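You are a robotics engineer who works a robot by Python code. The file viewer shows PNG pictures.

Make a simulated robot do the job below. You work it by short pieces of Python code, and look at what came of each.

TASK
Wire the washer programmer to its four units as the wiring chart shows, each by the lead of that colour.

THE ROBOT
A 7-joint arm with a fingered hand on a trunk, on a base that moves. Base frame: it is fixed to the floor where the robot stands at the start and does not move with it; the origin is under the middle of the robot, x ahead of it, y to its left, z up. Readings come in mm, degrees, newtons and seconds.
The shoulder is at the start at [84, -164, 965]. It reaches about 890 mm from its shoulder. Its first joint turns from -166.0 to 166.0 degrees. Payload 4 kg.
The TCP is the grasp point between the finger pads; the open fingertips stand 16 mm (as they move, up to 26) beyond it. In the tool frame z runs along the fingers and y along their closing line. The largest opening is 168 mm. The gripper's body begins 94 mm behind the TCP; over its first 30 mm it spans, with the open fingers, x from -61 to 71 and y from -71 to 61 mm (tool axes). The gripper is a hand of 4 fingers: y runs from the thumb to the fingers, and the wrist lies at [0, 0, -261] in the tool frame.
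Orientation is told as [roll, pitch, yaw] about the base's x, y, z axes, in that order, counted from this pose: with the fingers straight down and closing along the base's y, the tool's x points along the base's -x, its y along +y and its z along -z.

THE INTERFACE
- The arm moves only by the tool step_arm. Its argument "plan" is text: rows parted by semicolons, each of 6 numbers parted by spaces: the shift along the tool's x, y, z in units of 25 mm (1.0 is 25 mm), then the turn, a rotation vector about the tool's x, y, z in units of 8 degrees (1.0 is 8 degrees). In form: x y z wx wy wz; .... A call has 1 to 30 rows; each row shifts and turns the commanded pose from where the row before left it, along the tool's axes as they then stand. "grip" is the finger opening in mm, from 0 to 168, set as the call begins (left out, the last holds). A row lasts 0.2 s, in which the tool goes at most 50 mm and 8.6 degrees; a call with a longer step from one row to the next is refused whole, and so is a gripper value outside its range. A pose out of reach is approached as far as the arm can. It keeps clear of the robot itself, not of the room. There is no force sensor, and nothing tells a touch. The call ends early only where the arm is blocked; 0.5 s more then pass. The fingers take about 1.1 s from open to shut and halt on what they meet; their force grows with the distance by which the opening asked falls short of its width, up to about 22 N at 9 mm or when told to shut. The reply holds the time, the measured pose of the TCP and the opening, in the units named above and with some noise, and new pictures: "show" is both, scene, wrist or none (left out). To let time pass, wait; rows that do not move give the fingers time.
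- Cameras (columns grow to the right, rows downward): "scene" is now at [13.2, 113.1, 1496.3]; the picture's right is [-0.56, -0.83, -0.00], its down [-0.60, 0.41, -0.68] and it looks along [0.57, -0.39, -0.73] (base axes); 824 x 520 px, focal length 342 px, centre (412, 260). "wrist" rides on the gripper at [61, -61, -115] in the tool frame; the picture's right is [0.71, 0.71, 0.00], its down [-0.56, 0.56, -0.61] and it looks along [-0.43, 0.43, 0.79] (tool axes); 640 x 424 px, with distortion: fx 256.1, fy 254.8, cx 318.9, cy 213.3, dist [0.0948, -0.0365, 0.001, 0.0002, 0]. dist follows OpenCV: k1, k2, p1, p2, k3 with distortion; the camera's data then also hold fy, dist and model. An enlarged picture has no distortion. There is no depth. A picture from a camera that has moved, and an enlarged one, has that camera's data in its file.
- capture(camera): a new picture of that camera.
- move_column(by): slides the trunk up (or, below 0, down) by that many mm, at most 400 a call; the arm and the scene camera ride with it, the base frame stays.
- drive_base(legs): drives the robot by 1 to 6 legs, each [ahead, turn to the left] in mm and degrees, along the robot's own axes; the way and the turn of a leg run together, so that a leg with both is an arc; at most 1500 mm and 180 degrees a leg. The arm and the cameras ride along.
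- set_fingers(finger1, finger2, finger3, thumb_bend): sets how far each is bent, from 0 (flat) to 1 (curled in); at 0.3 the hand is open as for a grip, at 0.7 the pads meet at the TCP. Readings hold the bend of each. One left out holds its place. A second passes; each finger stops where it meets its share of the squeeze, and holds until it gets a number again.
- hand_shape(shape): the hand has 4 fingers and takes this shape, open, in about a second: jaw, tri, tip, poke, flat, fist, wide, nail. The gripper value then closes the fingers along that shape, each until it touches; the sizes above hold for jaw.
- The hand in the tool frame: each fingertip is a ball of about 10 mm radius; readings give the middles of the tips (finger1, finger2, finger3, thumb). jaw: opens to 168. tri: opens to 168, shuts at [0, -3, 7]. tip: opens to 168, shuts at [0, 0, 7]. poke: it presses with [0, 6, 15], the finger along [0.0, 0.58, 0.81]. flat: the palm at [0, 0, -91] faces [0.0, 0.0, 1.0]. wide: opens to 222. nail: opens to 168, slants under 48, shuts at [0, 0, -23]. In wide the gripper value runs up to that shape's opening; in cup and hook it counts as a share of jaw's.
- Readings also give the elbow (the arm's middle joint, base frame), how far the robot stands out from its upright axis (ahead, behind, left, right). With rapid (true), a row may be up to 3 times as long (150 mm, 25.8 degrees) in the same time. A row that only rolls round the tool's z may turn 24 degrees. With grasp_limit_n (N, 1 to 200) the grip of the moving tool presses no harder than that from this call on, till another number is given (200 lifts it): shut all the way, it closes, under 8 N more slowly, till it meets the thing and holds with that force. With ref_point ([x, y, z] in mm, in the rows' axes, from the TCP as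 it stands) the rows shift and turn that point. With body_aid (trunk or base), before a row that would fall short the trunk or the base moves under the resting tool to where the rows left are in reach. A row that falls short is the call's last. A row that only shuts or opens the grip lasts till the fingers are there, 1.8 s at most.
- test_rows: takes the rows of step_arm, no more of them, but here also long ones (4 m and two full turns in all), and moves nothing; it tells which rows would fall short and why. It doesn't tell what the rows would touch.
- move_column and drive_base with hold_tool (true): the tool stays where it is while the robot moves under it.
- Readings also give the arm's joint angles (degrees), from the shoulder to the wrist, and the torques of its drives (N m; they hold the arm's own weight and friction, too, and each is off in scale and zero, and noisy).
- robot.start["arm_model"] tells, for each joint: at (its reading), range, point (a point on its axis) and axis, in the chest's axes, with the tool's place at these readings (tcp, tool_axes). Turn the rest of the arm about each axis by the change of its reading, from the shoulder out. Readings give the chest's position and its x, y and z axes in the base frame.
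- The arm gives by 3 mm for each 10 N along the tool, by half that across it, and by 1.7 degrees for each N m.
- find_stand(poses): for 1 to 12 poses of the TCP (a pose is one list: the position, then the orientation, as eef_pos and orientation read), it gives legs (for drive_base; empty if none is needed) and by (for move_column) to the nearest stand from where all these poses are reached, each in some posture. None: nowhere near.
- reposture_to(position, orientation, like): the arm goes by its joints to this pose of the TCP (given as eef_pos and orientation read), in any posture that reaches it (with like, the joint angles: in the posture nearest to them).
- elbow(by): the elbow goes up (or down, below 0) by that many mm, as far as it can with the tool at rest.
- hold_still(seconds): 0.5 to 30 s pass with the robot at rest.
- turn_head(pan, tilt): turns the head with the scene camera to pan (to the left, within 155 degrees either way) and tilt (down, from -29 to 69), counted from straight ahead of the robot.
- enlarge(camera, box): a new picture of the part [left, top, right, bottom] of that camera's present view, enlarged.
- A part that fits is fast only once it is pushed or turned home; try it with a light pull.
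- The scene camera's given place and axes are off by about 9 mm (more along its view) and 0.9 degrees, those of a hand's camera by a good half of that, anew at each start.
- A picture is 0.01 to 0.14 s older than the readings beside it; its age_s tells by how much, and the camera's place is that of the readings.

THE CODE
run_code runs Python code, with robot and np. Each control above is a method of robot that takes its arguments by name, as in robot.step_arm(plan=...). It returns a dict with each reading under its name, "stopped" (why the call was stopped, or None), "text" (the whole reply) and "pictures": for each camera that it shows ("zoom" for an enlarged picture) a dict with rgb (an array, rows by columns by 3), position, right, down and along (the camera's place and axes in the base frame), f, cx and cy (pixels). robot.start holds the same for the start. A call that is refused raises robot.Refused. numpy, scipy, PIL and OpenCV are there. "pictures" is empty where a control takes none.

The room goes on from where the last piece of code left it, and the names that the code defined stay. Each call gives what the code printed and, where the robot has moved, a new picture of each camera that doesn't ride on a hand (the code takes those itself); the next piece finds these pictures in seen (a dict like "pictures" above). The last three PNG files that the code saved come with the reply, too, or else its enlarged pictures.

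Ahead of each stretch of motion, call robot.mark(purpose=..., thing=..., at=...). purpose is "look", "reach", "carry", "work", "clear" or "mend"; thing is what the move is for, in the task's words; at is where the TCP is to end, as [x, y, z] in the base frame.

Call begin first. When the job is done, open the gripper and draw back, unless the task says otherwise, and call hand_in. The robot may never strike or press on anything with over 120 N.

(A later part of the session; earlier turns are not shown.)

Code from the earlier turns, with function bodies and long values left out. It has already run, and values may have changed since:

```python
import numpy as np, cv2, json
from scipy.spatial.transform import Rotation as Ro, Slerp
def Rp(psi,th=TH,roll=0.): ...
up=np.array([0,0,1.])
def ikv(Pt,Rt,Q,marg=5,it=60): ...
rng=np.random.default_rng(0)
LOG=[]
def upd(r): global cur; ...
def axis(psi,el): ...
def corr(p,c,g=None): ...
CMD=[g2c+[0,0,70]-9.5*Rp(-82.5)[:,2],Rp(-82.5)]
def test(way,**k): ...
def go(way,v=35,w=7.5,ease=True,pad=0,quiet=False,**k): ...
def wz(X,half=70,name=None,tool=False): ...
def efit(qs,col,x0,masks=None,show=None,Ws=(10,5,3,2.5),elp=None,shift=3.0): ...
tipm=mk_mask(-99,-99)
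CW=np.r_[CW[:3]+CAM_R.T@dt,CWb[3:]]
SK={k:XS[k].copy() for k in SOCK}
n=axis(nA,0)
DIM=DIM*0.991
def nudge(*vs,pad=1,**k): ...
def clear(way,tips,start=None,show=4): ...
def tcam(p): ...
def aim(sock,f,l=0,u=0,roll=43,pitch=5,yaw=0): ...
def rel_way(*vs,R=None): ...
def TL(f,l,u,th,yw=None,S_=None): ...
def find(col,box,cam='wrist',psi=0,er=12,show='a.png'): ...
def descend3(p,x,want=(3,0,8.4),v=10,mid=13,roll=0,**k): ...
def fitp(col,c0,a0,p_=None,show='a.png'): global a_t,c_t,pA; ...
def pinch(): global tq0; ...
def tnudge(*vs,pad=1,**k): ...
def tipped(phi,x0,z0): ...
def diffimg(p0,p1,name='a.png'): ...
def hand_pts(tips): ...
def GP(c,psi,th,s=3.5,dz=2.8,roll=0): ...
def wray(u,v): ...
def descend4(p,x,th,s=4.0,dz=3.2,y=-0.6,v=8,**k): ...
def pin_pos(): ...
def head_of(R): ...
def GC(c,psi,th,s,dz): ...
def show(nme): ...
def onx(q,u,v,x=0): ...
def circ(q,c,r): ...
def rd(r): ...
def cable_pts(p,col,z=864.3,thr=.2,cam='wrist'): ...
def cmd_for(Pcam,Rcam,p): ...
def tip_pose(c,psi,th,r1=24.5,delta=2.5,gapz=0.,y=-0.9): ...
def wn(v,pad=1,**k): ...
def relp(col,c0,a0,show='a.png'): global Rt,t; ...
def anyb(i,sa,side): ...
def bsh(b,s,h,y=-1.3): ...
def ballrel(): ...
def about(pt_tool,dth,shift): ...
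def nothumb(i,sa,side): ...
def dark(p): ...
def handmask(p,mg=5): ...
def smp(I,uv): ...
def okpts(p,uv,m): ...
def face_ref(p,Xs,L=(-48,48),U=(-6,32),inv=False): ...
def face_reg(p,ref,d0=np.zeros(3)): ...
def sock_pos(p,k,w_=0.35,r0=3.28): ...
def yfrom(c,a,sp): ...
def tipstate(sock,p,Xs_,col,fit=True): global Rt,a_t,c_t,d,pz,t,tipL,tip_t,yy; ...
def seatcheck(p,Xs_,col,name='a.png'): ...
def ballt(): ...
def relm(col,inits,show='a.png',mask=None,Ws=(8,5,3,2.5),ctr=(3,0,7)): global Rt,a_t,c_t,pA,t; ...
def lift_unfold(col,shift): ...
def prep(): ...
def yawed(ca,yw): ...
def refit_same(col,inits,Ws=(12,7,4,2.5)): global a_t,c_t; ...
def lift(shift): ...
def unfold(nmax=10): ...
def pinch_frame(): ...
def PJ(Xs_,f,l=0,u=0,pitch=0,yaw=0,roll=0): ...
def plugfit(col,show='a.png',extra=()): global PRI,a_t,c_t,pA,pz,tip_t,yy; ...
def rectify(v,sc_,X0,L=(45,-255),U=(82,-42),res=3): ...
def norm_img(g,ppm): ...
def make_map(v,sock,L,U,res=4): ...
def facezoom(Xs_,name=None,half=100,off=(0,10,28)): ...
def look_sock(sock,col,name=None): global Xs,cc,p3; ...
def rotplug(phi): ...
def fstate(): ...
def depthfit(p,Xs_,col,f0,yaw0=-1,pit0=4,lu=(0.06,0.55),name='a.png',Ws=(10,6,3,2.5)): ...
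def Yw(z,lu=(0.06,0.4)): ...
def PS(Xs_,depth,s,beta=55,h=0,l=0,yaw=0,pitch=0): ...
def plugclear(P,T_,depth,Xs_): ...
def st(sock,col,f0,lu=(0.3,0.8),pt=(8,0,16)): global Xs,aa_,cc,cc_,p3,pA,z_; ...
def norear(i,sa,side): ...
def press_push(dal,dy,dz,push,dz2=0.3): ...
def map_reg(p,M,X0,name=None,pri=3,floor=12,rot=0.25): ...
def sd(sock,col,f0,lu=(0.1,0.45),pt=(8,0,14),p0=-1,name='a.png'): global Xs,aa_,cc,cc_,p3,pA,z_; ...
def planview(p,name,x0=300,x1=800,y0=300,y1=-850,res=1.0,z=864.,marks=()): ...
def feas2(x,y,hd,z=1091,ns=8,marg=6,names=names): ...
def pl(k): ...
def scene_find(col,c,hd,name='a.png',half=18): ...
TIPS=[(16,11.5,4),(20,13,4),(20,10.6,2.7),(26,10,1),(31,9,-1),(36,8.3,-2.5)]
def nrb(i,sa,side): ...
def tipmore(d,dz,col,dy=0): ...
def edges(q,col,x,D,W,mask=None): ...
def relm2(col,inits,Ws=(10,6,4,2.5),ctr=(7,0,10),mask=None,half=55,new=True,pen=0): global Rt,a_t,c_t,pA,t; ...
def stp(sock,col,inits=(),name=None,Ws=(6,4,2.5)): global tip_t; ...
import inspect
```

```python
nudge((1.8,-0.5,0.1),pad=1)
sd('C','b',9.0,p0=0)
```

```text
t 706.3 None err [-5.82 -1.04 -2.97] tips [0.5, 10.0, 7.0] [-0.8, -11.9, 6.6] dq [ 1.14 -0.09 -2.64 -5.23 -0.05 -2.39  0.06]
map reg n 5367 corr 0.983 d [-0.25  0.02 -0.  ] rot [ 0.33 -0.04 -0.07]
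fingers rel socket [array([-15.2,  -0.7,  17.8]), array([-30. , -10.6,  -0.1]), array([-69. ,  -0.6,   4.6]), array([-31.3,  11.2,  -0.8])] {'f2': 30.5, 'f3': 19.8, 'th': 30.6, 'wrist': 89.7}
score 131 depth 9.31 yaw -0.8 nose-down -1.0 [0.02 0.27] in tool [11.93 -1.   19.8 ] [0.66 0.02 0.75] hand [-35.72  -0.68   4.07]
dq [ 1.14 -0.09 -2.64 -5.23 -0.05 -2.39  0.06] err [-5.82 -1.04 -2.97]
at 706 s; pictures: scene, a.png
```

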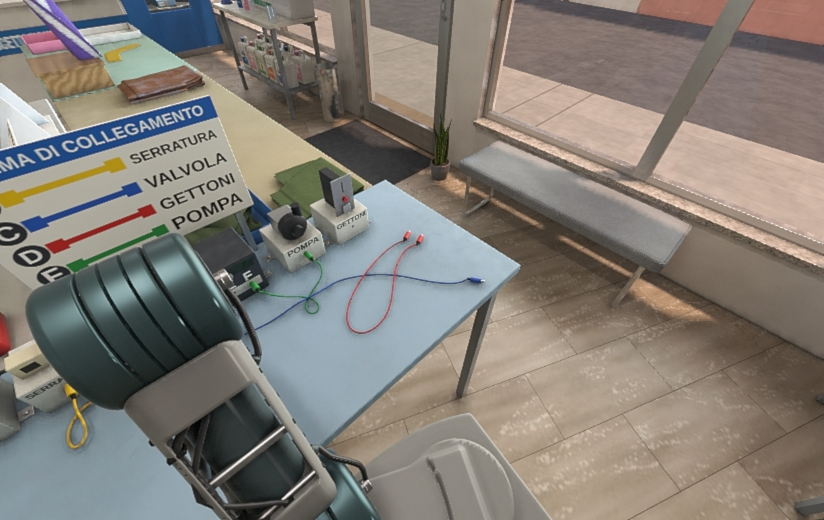

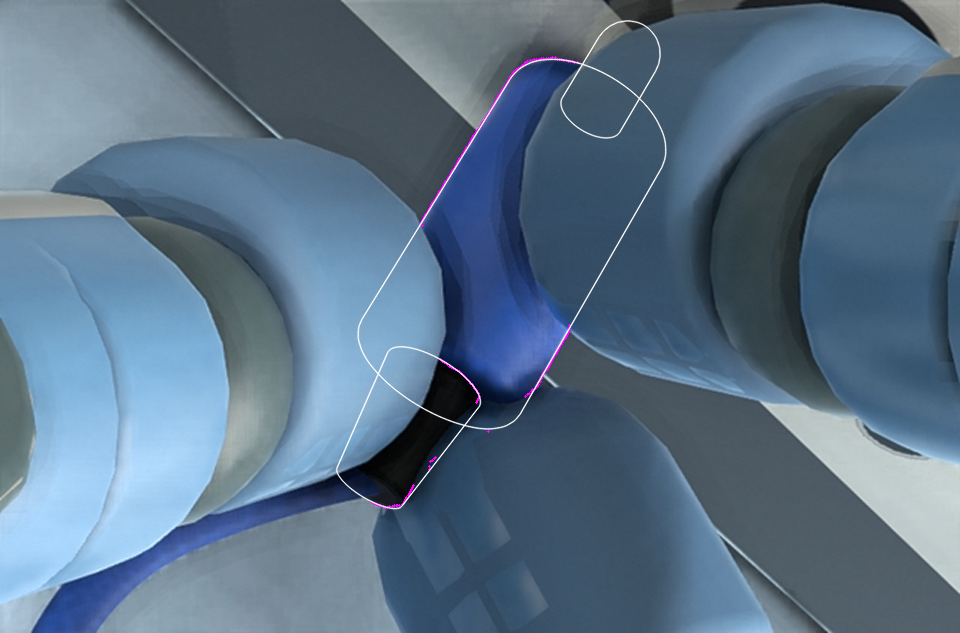

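```python
nudge((-4,0.3,-0.6),(-4,0.3,-0.5),(-4,0,-0.2),pad=1)
sd('C','b',9.0,p0=0)
```

```text
t 707.6 None err [ 5.54 -4.32 -2.17] tips [0.1, 8.5, 6.4] [-0.1, -12.4, 6.9] dq [-2.46 -0.81  0.96  2.14 -0.01  0.94  0.03]
map reg n 5699 corr 0.980 d [-0.09  0.88 -0.35] rot [ 0.38 -0.02  0.02]
fingers rel socket [array([-16.9,  -2.4,  18.9]), array([-32.2, -10.8,   0.8]), array([-70.5,  -2.2,   4.8]), array([-32. ,  10.1,   0.3])] {'f2': 31.0, 'f3': 19.3, 'th': 31.0, 'wrist': 88.7}
score 155 depth 9.55 yaw -0.4 nose-down -0.4 [-0.05  0.  ] in tool [12.15 -2.45 21.77] [0.64 0.01 0.77] hand [-37.19  -2.32   4.79]
dq [-2.46 -0.81  0.96  2.14 -0.01  0.94  0.03] err [ 5.54 -4.32 -2.17]
at 708 s; pictures: scene, a.png
```

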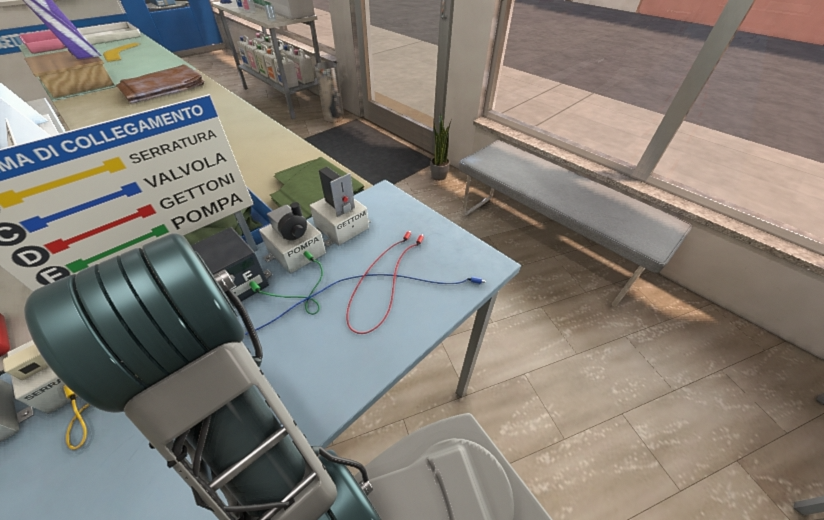

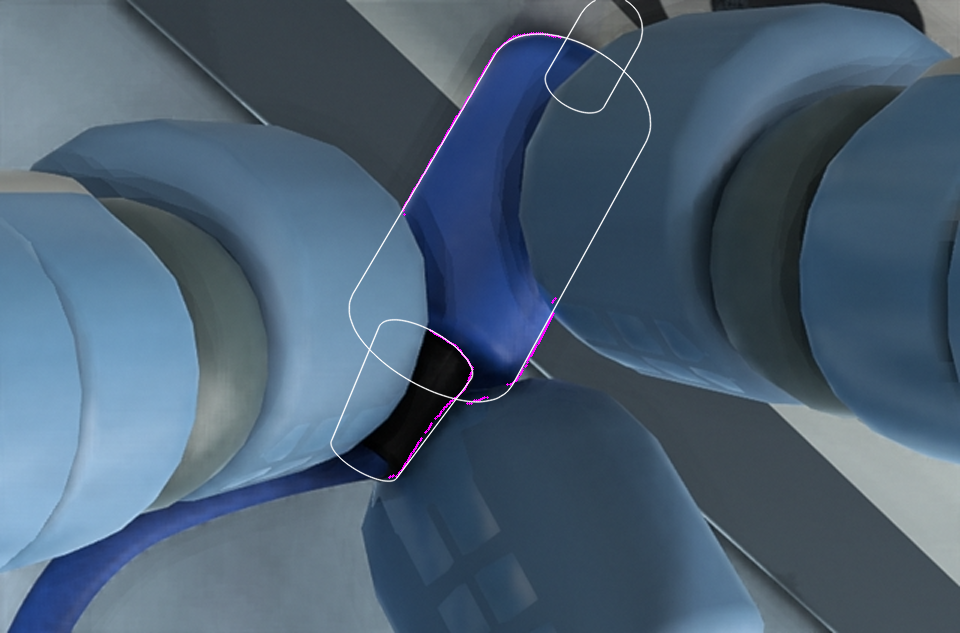

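```python
robot.mark(purpose='clear',thing='blue lead plug in socket C',at=[float(v) for v in CMD[0]-40*n+25*up])
r=upd(robot.set_fingers(finger1=0.60,finger2=0.60,thumb_bend=0.62)); rd(r)
sd('C','b',9.0,p0=0)
sc_=robot.capture(camera='scene')['pictures']['scene']
planview(sc_,'b.png',x0=250,x1=800,y0=-50,y1=-850,res=1.3)
cb2,hb2=scene_find('b',[362,-680,868.4],-143,name='c.png',half=20)
```

```text
708.9 fingers [0.6, 0.62, 0.73, 0.62] [[29.8, 0.1, 7.2], [0.0, 26.7, 6.2], [-21.2, -0.2, -25.7], [-0.2, -26.5, 7.2]] 25.2
map reg n 5783 corr 0.979 d [ 0.51 -1.56  0.34] rot [ 0.21 -0.05  0.04]
fingers rel socket [array([-16.1,  -1.4,  22.7]), array([-35.8, -28.1,   0.5]), array([-74. ,  -1.4,   4.6]), array([-35.4,  25.1,  -0.3])] {'f2': 31.0, 'f3': 19.4, 'th': 31.0, 'wrist': 88.9}
score 343 depth 9.11 yaw -0.6 nose-down 0.2 [0.15 0.02] in tool [14.67 -1.77 23.72] [0.64 0.01 0.77] hand [-40.73  -1.43   4.42]
dq [-0.28  0.09  0.35  0.11  0.07 -0.08  0.01] err [ 0.78 -1.87 -2.17]
b on table [ 356.63 -657.83  867.7 ] heading -152.4 fit z 863.4
at 709 s; pictures: scene, a.png, b.png, c.png
```

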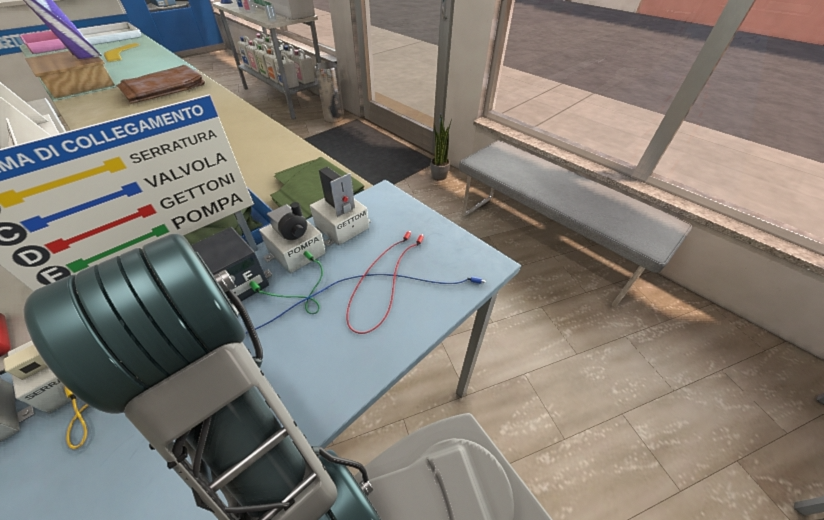

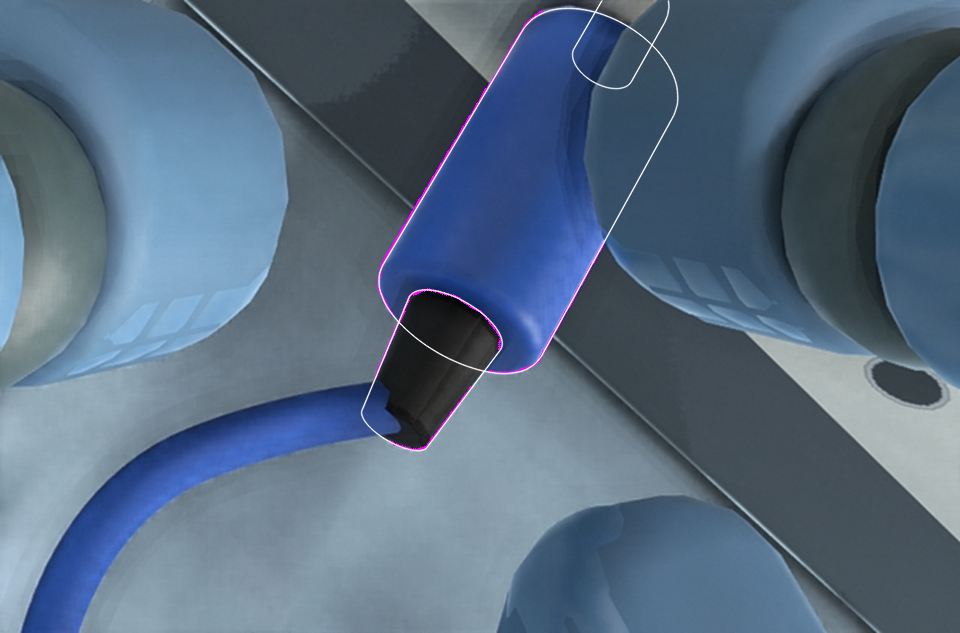

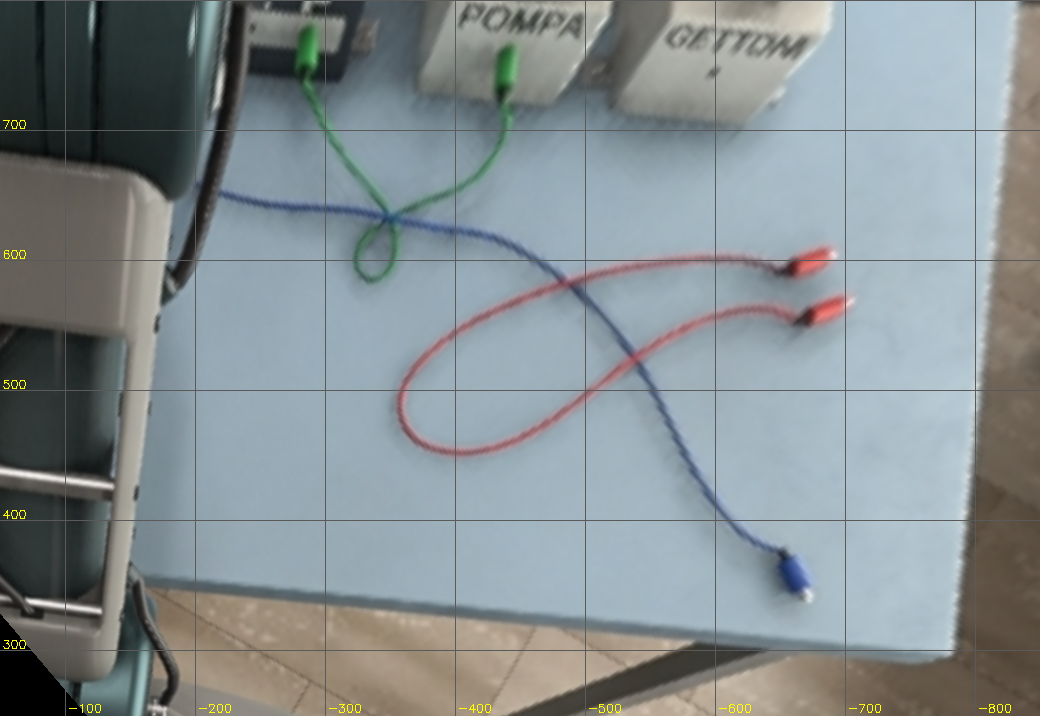

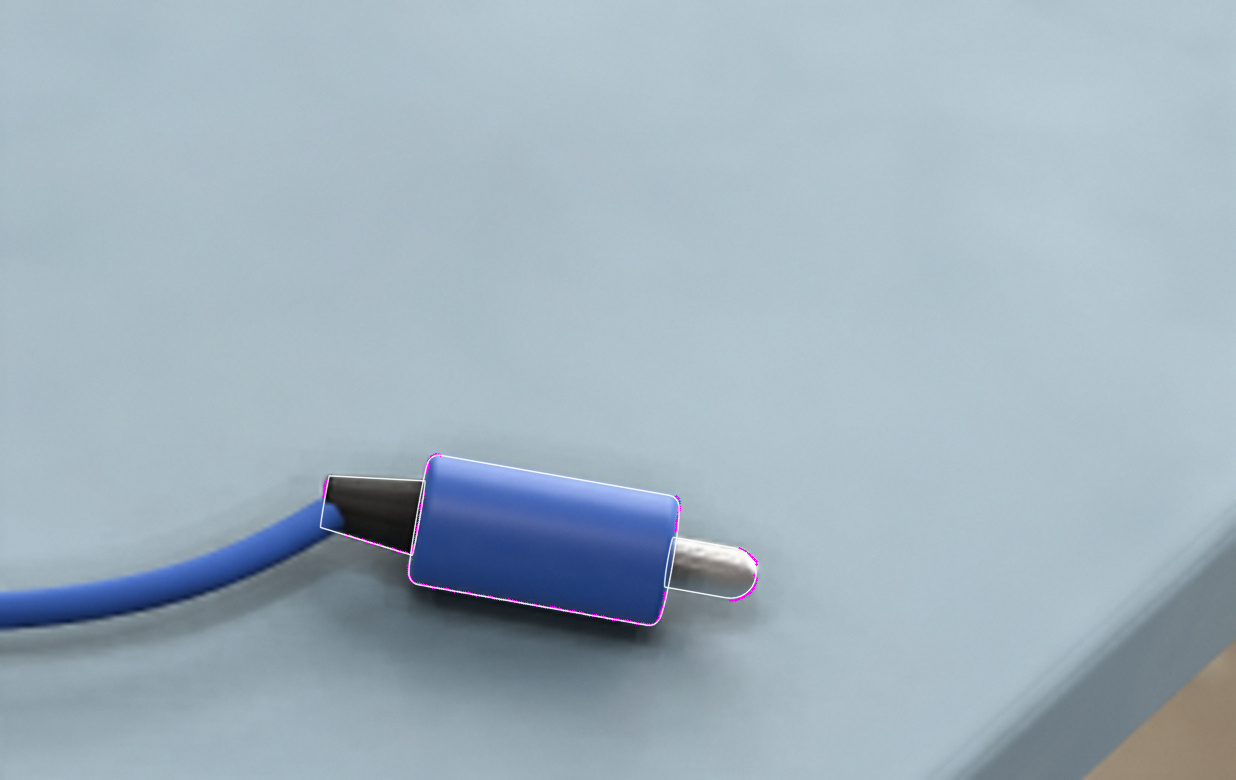

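```python
print(cur['joint angles'],cur['chest position'])
am=robot.start['arm_model']; print([ (j['at'],j['range']) for j in am['joints']] if 'joints' in am else am)
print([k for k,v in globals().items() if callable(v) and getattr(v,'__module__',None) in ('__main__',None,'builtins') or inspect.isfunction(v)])
```

```text
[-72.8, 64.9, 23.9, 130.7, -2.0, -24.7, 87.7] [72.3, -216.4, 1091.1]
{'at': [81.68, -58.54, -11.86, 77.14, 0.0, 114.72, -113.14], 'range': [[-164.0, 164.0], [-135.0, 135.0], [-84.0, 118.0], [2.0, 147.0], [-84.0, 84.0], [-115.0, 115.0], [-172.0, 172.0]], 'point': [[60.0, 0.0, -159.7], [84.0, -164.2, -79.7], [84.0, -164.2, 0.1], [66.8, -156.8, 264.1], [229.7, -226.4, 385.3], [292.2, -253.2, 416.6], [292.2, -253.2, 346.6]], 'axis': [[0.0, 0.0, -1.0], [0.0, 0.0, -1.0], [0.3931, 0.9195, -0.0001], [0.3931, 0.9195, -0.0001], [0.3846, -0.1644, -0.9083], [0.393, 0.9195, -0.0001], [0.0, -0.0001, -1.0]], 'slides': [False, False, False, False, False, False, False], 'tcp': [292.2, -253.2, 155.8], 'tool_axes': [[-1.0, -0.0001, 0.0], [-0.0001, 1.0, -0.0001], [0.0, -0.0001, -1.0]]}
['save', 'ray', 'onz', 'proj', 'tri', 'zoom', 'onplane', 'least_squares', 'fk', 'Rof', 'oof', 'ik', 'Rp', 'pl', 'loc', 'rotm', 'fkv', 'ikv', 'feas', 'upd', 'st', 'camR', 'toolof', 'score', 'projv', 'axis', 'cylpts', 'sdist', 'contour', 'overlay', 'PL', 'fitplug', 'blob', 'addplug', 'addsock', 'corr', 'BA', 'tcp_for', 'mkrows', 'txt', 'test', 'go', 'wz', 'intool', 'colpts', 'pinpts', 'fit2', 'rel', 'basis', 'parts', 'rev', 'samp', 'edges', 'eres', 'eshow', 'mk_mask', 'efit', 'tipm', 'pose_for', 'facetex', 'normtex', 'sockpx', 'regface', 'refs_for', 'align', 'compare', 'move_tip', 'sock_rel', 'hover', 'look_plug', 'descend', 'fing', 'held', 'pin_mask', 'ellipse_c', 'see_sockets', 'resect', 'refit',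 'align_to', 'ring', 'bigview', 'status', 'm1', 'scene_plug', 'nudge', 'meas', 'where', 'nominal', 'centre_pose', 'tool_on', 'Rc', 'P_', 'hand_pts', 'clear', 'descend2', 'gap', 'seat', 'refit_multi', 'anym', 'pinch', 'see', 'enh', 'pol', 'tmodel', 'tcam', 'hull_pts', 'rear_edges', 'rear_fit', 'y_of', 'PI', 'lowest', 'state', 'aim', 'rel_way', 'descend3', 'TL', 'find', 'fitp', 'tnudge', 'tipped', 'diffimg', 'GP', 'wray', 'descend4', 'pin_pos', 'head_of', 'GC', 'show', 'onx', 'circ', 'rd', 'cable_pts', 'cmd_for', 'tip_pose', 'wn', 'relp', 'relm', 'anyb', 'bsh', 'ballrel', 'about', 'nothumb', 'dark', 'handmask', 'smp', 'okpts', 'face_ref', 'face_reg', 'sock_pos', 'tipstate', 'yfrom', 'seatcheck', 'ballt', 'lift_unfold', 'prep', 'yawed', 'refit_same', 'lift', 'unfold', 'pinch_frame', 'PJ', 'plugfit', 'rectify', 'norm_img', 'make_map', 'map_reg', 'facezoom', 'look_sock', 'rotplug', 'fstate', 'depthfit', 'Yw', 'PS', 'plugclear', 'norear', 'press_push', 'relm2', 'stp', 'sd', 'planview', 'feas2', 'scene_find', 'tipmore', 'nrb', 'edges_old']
at 709 s; pictures: none, as the robot has not moved
```

```python
CH=np.array(cur['chest position']); HD=np.degrees(np.arctan2(cur['chest axes'][0][1],cur['chest axes'][0][0])); print(HD)
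Hm=Ro.from_euler('z',HD,degrees=True).as_matrix()
def sols(P,R,ns=60,marg=3):
    Q=rng.uniform([-120,-110,-20,40,-70,-60,-170],[140,120,90,140,70,110,170],(ns,7))
    Q,e=ikv(np.tile(Hm.T@(P-CH),(ns,1)),np.tile(Hm.T@R,(ns,1,1)),Q,marg,it=60); Q=Q[e<1.0]
    return Q[np.argsort(Q[:,6])]
Pb=tip_pose(cb2,hb2,19.3,r1=24.3,delta=5,gapz=1,y=-0.6)
Q=sols(*Pb); print(len(Q)); print(np.round(Q[::2],0))
print('V'); Q=sols(*PS(SK['V'],9,19.5,50)); print(np.round(Q[::6],0))
print('C now',sols(*CMD)[::8].round(0))
```

```text
-15.491295372506714
47
[[  58.  -40.   23.  116.   25.   47. -169.]
 [  58.  -40.   23.  116.   25.   47. -169.]
 [  58.  -40.   23.  116.   25.   47. -169.]
 [  58.  -40.   23.  116.   25.   47. -169.]
 [  58.  -40.   23.  116.   25.   47. -169.]
 [  58.  -40.   23.  116.   25.   47. -169.]
 [  58.  -40.   23.  116.   25.   47. -169.]
 [  58.  -40.   23.  116.   25.   47. -169.]
 [  58.  -40.   23.  116.   25.   47. -169.]
 [  58.  -41.   23.  116.   25.   48. -169.]
 [  61.  -44.   24.  114.   26.   48. -168.]
 [  78.  -65.   31.  104.   27.   54. -166.]
 [ -53.   99.   71.   30.   62.   68.  121.]
 [ -53.   99.   71.   31.   61.   68.  122.]
 [ -52.   99.   61.   49.   45.   62.  138.]
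 [ 113. -107.   69.   37.   81.   75.  142.]
 [ -34.   83.   44.   80.   31.   51.  152.]
 [ -10.   57.   31.  103.   27.   43.  161.]
 [  -3.   47.   28.  108.   26.   41.  164.]
 [   5.   38.   25.  113.   26.   40.  167.]
 [   8.   34.   24.  115.   26.   40.  169.]
 [ 115. -107.   58.   56.   53.   71.  169.]
 [ 115. -107.   58.   56.   53.   71.  169.]
 [   8.   33.   24.  115.   26.   40.  169.]]
V
[[-109.   53.   77.   30.   39.   28.  104.]
 [ -27.  -55.   77.   30.   61.   33.  110.]
 [ -94.   34.   62.   59.   38.   17.  114.]
 [ -82.   18.   58.   68.   40.   15.  119.]
 [ -39.  -40.   64.   58.   52.   24.  122.]
 [ -45.  -32.   60.   64.   49.   21.  124.]]
C now [[ -89.   84.   29.  120.   -4.  -20.   85.]
 [ -69.   59.   22.  134.   -1.  -27.   89.]
 [ -51.   31.   18.  143.    9.  -30.  101.]
 [  51. -112.   42.   99.   37.    1.  127.]
 [  12.  -75.   27.  130.   39.  -11.  138.]]
at 709 s; pictures: none, as the robot has not moved
```

```python
Hv=tip_pose(cb2,hb2,19.5,r1=23.7,delta=4.5,gapz=20)
way=[(CMD[0]-30*n+22*up,CMD[1]),(np.array([640.,-190,975]),Rp(-18,42)),(np.array([545.,-380,1000]),Rp(-65,28)),(np.array([420.,-580,965]),Rp(-128,20)),(Hv[0]+[6,10,22],Rp(hb2+3,19.5)),Hv]
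test(way,v=42,w=8.3); clear(way,(30,27,-1,27)); print(Hv[0])
```

```text
21 rows: every row is in reach
fingertips at the last pose, as now bent (base frame): [[341.0, -663.0, 907.0], [355.0, -626.0, 898.0], [394.0, -636.0, 921.0], [378.0, -674.0, 897.0]]
clear: [(13.4, 'prog', 'f1tip', 0.01), (19.3, 'prog', 'f1', 0.01), (25.2, 'table', 'f2tip', 1.0), (39.7, 'table', 'f2', 1.0)]
[ 370.38 -649.63  902.59]
at 709 s; pictures: scene
```

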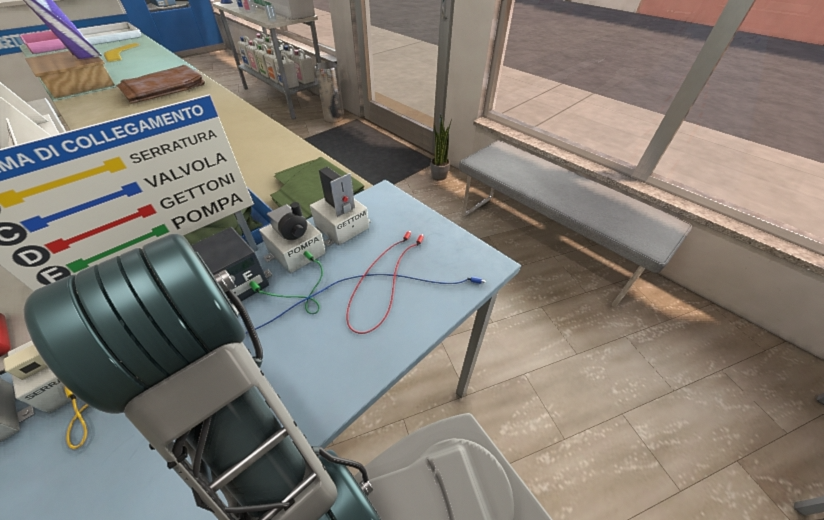

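```python
robot.mark(purpose='reach',thing='second plug of the blue lead',at=[float(v) for v in Hv[0]])
go(way,v=42,w=8.3,pad=1)
col='b'; c=cb2; hd=hb2
p=wz(c+[0,0,2],60); x=efit([corr(p,CW)],col,np.r_[c+[0,0,2],hd,0],[tipm],Ws=(30,16,8,4,2.5),elp=(0,.05),show=['a.png']); print(x)
```

```text
t 713.9 err [-4.78 -1.67  1.01] [-0.02  0.44 -0.57] q [-22.9, 71.4, 35.7, 90.1, 31.5, 49.5, 153.9] 
 bend [0.6, 0.6, 0.73, 0.62] tips [-0.1, 32.1, 7.0] [-0.2, -26.5, 7.2] chest z 1088.4
efit [ 358.3  -658.64  868.96 -152.18    0.  ] sd [0.01 0.05 0.11 0.04 0.03] res 0.21 [[336, 32, 116]]
[ 358.3  -658.64  868.96 -152.18    0.  ]
at 714 s; pictures: scene, a.png
```

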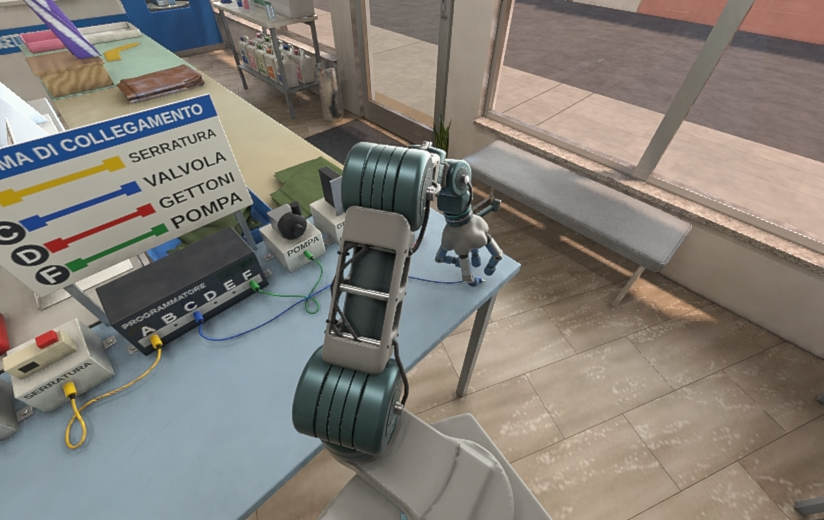

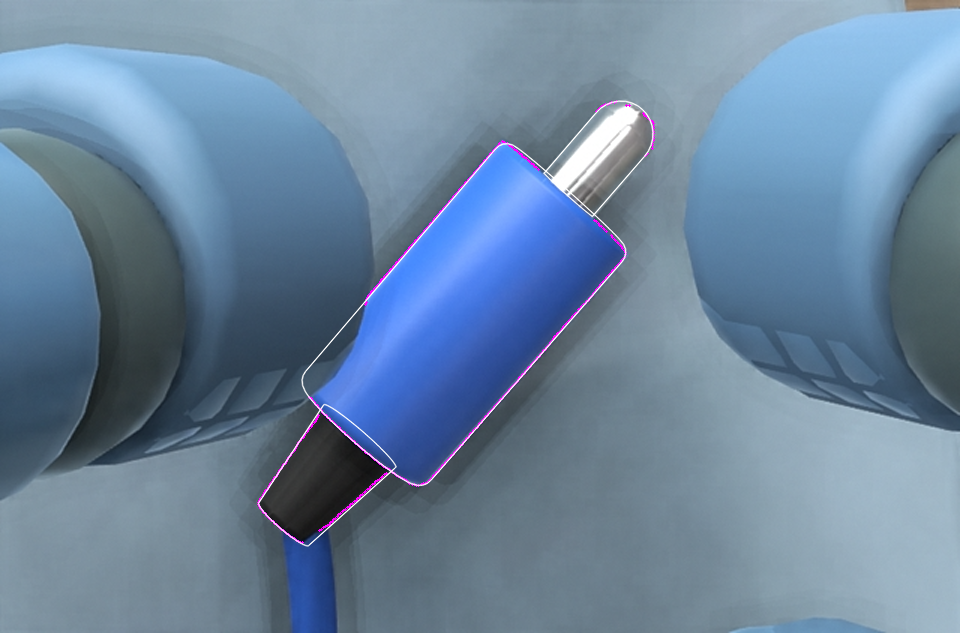

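```python
r=upd(robot.set_fingers(finger1=0.638,finger2=0.668,thumb_bend=0.668)); rd(r)
go([cmd_for(*tip_pose(x[:3],x[3],19.3,r1=24.3,delta=5,gapz=1,y=-0.6),p)],v=6,pad=1)
relm2(col,[bsh(19,s,h,-0.6) for s in (13,14.5,16) for h in (5,7)],Ws=(14,8,4,2.5)); ballt(); rd(cur)
```

```text
714.8 fingers [0.63, 0.65, 0.73, 0.66] [[23.5, -0.2, 7.3], [0.3, 19.1, 7.3], [-21.2, -0.2, -25.7], [0.7, -17.8, 6.5]] 15.3
t 716.5 err [-2.04 -0.17 -0.72] [-0.03  0.48 -0.54] q [-23.7, 71.7, 37.7, 90.6, 29.3, 47.4, 156.1] 
 bend [0.63, 0.66, 0.73, 0.66] tips [-0.1, 17.8, 7.9] [0.7, -17.8, 6.5] chest z 1088.4
 score 293 beta 18.8 s 17.5 h 8.7 y -1.0 ay 0.01 world [ 359.41 -658.62  870.56 -152.58    0.57]
 score 293 beta 19.0 s 17.5 h 8.8 y -1.0 ay 0.01 world [ 359.41 -658.56  870.4  -152.51    0.35]
 score 259 beta 12.0 s 16.3 h 10.0 y -1.3 ay -0.04 world [ 359.69 -658.81  871.32 -149.97    7.34]
lean 19.4 ball: along 4.7 up 16.1 | pinch: along -17.6 up 8.6 | plug y -1.0
716.5 fingers [0.63, 0.66, 0.73, 0.66] [[23.5, -0.2, 7.3], [-0.1, 17.8, 7.9], [-21.2, -0.2, -25.7], [0.7, -17.8, 6.5]] 15.3
at 716 s; pictures: scene, a.png
```

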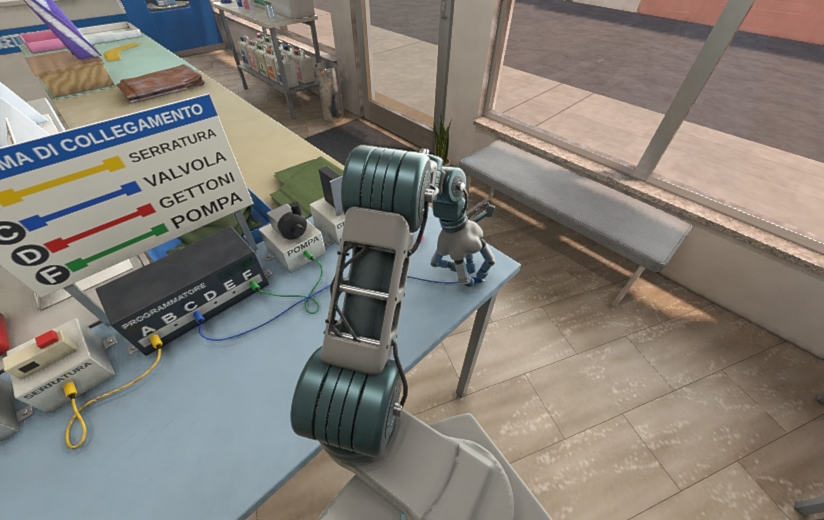

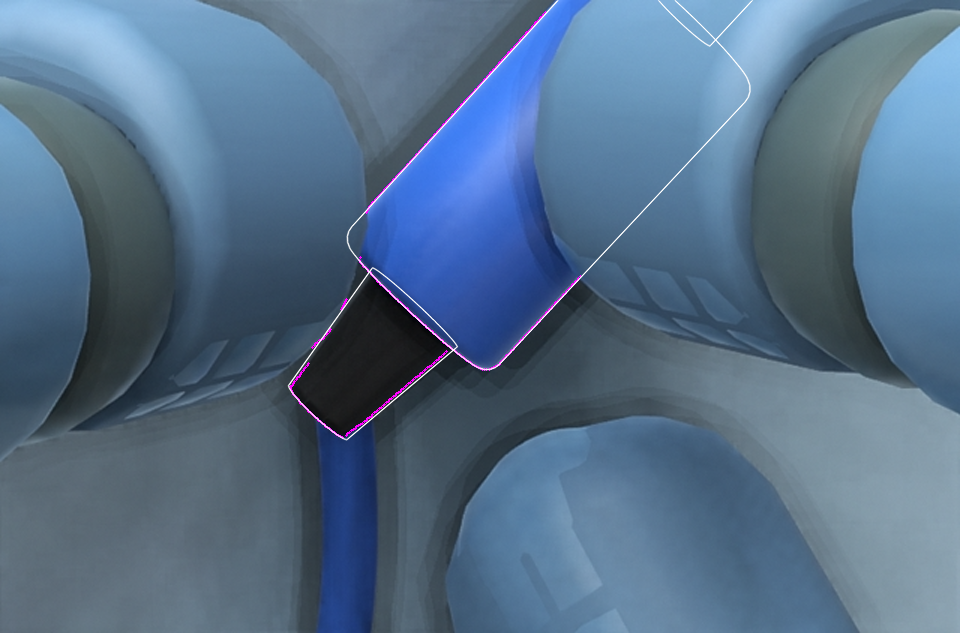

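```python
import linecache
ks=list(linecache.cache.keys()); print(len(ks),ks[-3:])
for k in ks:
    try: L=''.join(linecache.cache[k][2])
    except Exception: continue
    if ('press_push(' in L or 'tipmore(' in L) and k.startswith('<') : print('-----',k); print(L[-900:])
```

```text
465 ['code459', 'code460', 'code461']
at 716 s; pictures: none, as the robot has not moved
```

```python
hd=-152.4; a_=axis(hd,0); l_=np.cross(up,a_); tq0=np.array(cur['joint torques']); print(cur['eef_pos'])
r=go([(CMD[0]+3.9*a_+0.7*up-0.3*CMD[1][:,1],CMD[1])],v=3,pad=1,ease=False)
relm2(col,[bsh(19,s,h,-0.6) for s in (13,14.5,16) for h in (8,9.5)],Ws=(14,8,4,2.5)); ballt(); rd(cur); print(cur['eef_pos'],np.array(cur['joint torques'])-tq0)
```

```text
[375.2, -647.9, 883.2]
t 717.2 err [-1.63 -0.3   0.98] [-0.03  0.48 -0.54] q [-23.4, 71.8, 37.6, 90.6, 29.3, 47.5, 155.7] 
 bend [0.63, 0.66, 0.73, 0.66] tips [-0.1, 17.8, 7.9] [0.7, -17.8, 6.5] chest z 1088.4
 score 306 beta 18.9 s 14.0 h 9.8 y -0.3 ay 0.00 world [ 357.61 -659.62  869.41 -152.41    0.58]
 score 306 beta 18.9 s 14.0 h 9.8 y -0.3 ay 0.00 world [ 357.61 -659.62  869.41 -152.41    0.58]
 score 306 beta 18.9 s 14.0 h 9.8 y -0.3 ay 0.00 world [ 357.61 -659.62  869.41 -152.41    0.58]
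lean 19.5 ball: along 8.1 up 17.2 | pinch: along -14.1 up 9.7 | plug y -0.3
717.2 fingers [0.63, 0.66, 0.73, 0.66] [[23.5, -0.2, 7.3], [-0.1, 17.8, 7.9], [-21.2, -0.2, -25.7], [0.7, -17.8, 6.5]] 15.3
[372.3, -650.1, 885.6] [ 0.34  0.49  0.58  0.04 -0.19 -0.19 -0.05]
at 717 s; pictures: scene, a.png
```

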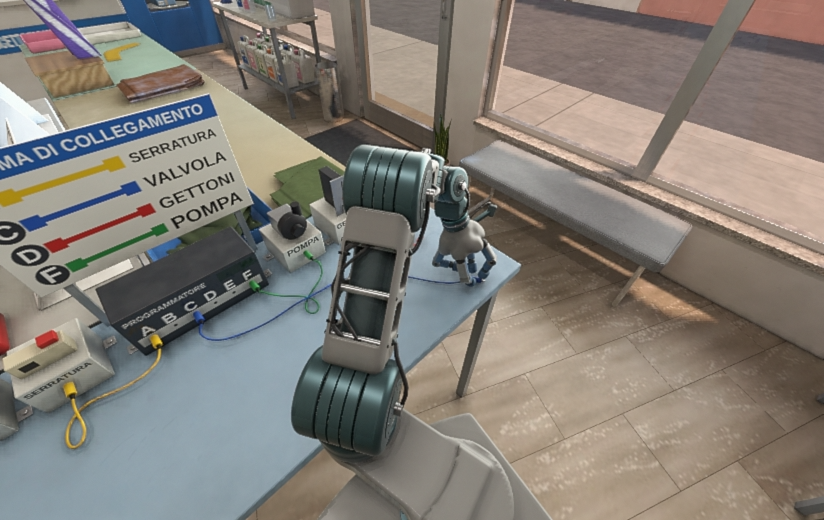

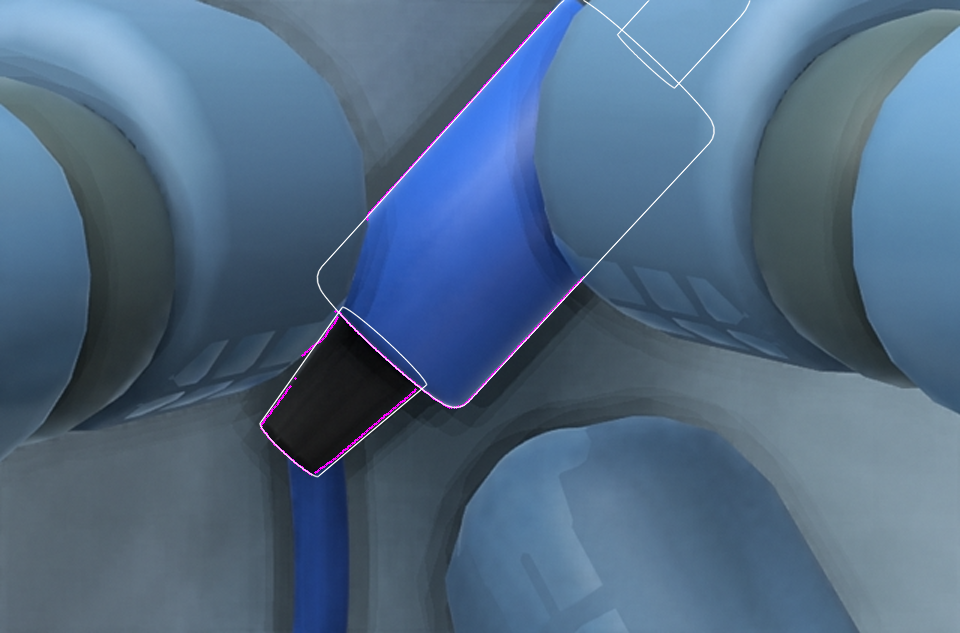

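```python
tq0=np.array(cur['joint torques'])
press_push(0.3,0.2,6.6,5.0,dz2=0.3)
relm2('b',[bsh(b,s,h,-0.5) for b,s,h in TIPS],Ws=(14,8,4,2.5),mask=nrb); ballt(); print(cur['eef_pos'])
```

```text
718.7 fingers [0.64, 0.66, 0.73, 0.66] [[22.6, -0.3, 5.4], [-0.1, 17.8, 7.9], [-21.2, -0.2, -25.7], [0.7, -17.8, 6.5]] 14.3
None dq [ 0.1   0.2   0.63  0.76 -0.12  0.17  0.02] err [-2.05  0.58  2.17]
 score 365 beta 26.6 s 10.5 h 2.1 y -0.7 ay 0.01 world [ 357.82 -658.68  871.05 -152.79   -7.75]
 score 365 beta 26.6 s 10.5 h 2.1 y -0.7 ay 0.01 world [ 357.82 -658.68  871.05 -152.79   -7.75]
 score 365 beta 26.6 s 10.5 h 2.1 y -0.7 ay 0.01 world [ 357.82 -658.68  871.05 -152.79   -7.75]
lean 18.8 ball: along 10.8 up 12.3 | pinch: along -10.1 up 3.5 | plug y -0.7
[367.1, -651.5, 880.2]
at 719 s; pictures: scene, a.png
```

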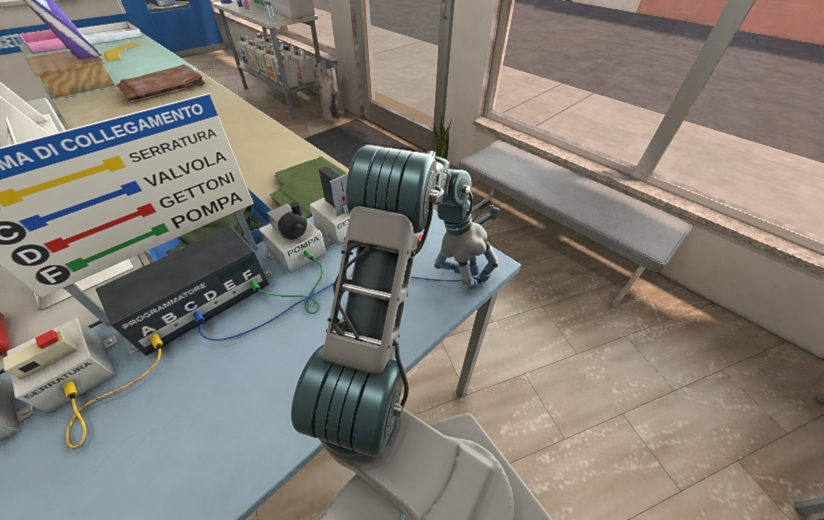

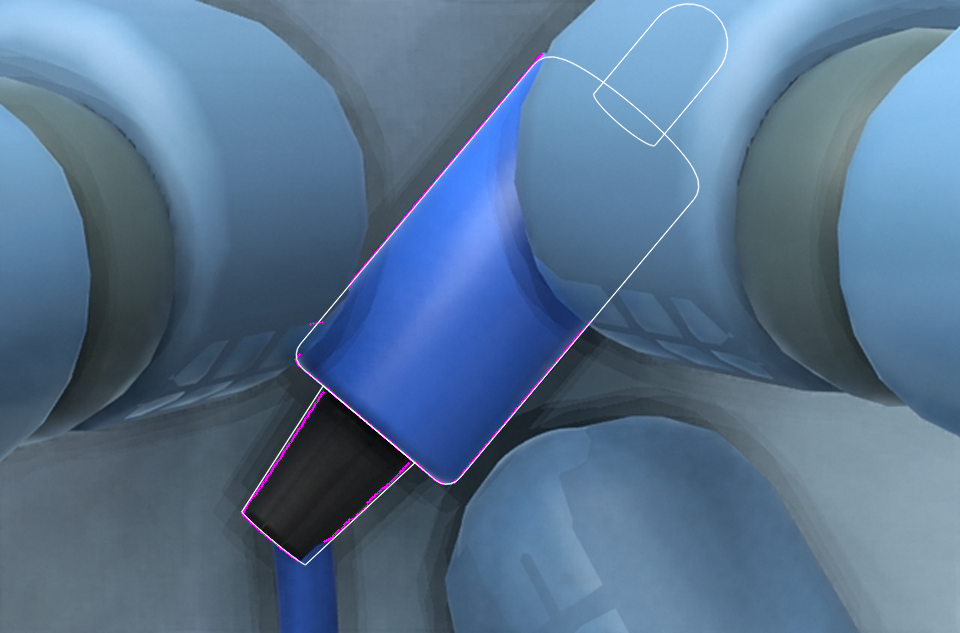

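```python
tipmore(2.3,0.6,'b'); print(cur['eef_pos'])
```

```text
719.6 fingers [0.64, 0.66, 0.73, 0.66] [[21.7, -0.6, 5.2], [-0.1, 17.8, 7.9], [-21.2, -0.2, -25.7], [0.7, -17.8, 6.5]] 13.5
dq [-0.76  0.29  1.07  1.16 -0.21  0.15  0.05] err [-1.41  0.04  1.67]
 score 394 beta 30.7 s 8.4 h -0.1 y -0.8 ay 0.01 world [ 356.23 -658.63  871.09 -152.69  -11.9 ]
 score 392 beta 30.6 s 8.4 h -0.1 y -0.8 ay 0.01 world [ 356.23 -658.65  871.12 -152.69  -11.84]
 score 388 beta 30.6 s 8.4 h -0.1 y -0.8 ay 0.01 world [ 356.23 -658.65  871.12 -152.7   -11.84]
lean 18.8 ball: along 11.7 up 10.4 | pinch: along -8.3 up 1.7 | plug y -0.8
[365.7, -653.1, 879.1]
at 720 s; pictures: scene, a.png
```

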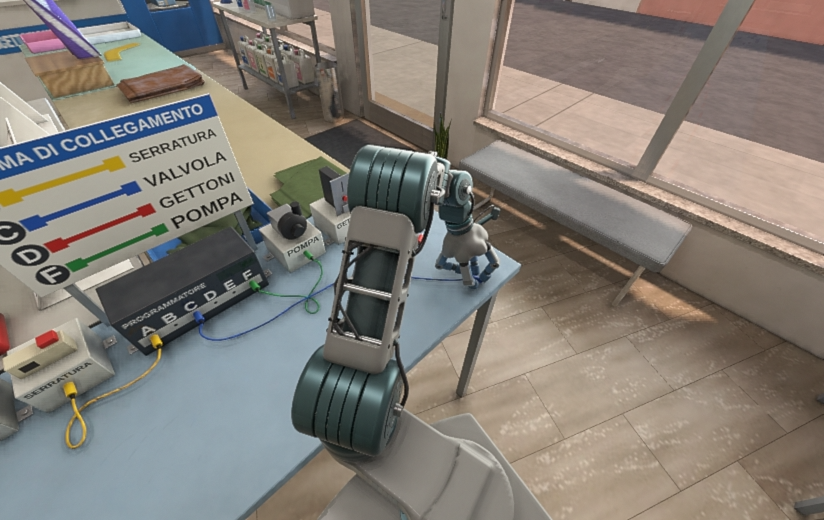

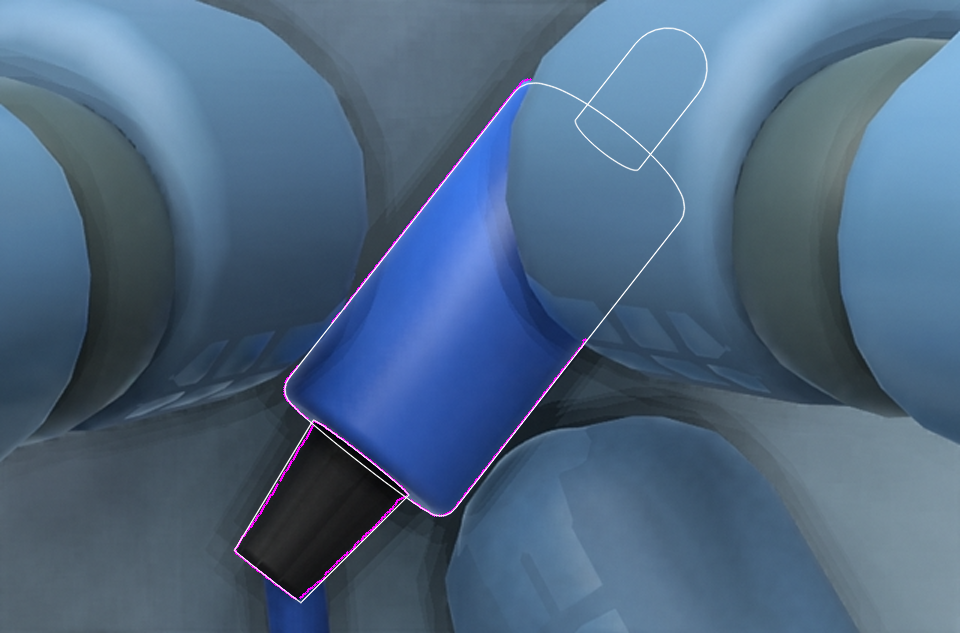

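```python
tipmore(2.0,-0.1,'b'); print(cur['eef_pos'])
```

```text
720.5 fingers [0.64, 0.66, 0.73, 0.66] [[21.7, -0.6, 5.2], [-0.1, 17.8, 7.9], [-21.2, -0.2, -25.7], [0.7, -17.8, 6.5]] 13.6
dq [-0.24 -0.1   1.1   0.47 -0.18  0.15  0.07] err [-2.14 -0.43  2.37]
 score 412 beta 36.2 s 7.6 h -1.4 y -0.6 ay 0.02 world [ 355.24 -659.97  872.18 -153.13  -17.37]
 score 412 beta 36.2 s 7.6 h -1.4 y -0.6 ay 0.02 world [ 355.24 -659.97  872.18 -153.13  -17.37]
 score 412 beta 36.2 s 7.6 h -1.4 y -0.6 ay 0.02 world [ 355.24 -659.97  872.18 -153.13  -17.37]
lean 18.9 ball: along 12.3 up 9.6 | pinch: along -7.7 up 0.9 | plug y -0.6
[363.2, -654.5, 879.9]
at 721 s; pictures: scene, a.png
```

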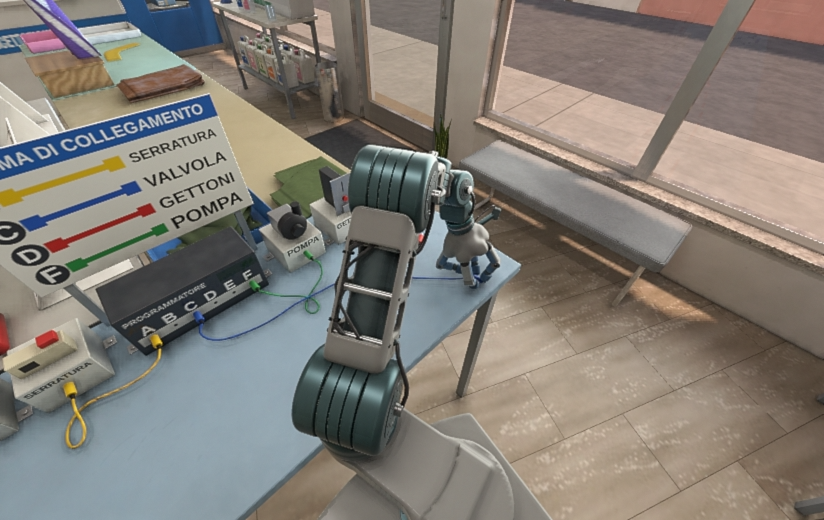

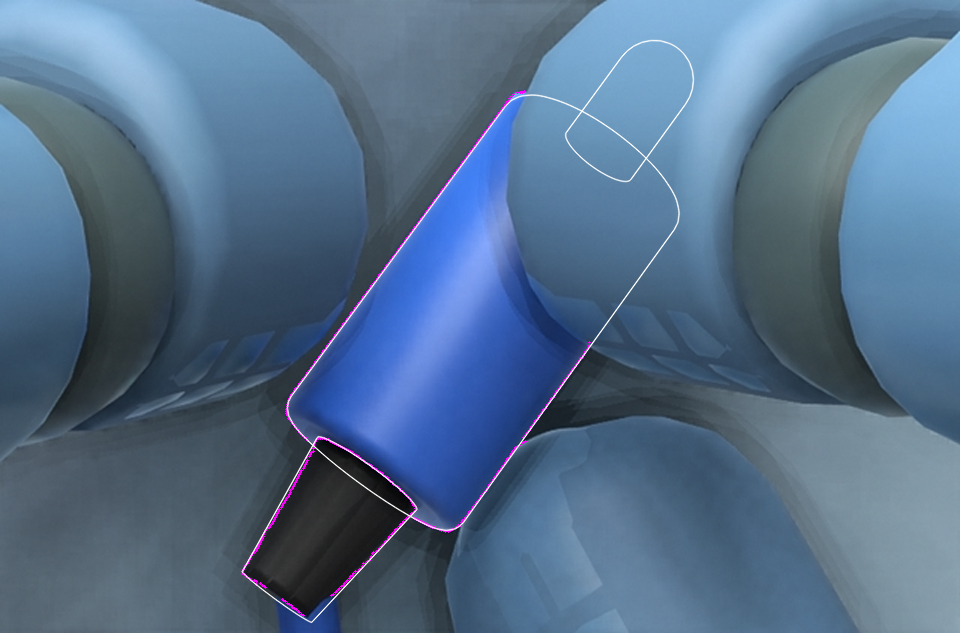

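```python
tipmore(1.4,0.1,'b'); print(cur['eef_pos'])
```

```text
721.1 fingers [0.64, 0.66, 0.73, 0.66] [[22.3, -0.9, 6.2], [-0.1, 17.8, 7.9], [-21.2, -0.2, -25.7], [0.7, -17.8, 6.5]] 14.2
dq [-0.34 -0.09  0.44  0.24 -0.13  0.14  0.02] err [-1.9   1.42  2.07]
 score 389 beta 23.5 s 3.6 h 2.4 y -0.5 ay -0.01 world [ 356.59 -657.43  869.33 -151.38   -4.86]
 score 387 beta 23.5 s 3.7 h 2.4 y -0.5 ay -0.01 world [ 356.59 -657.44  869.34 -151.36   -4.83]
 score 348 beta 22.8 s 4.9 h 2.5 y -0.5 ay -0.02 world [ 355.44 -658.04  869.19 -150.96   -4.09]
lean 18.7 ball: along 17.4 up 10.6 | pinch: along -3.4 up 2.7 | plug y -0.5
[362.2, -653.3, 879.5]
at 721 s; pictures: scene, a.png
```

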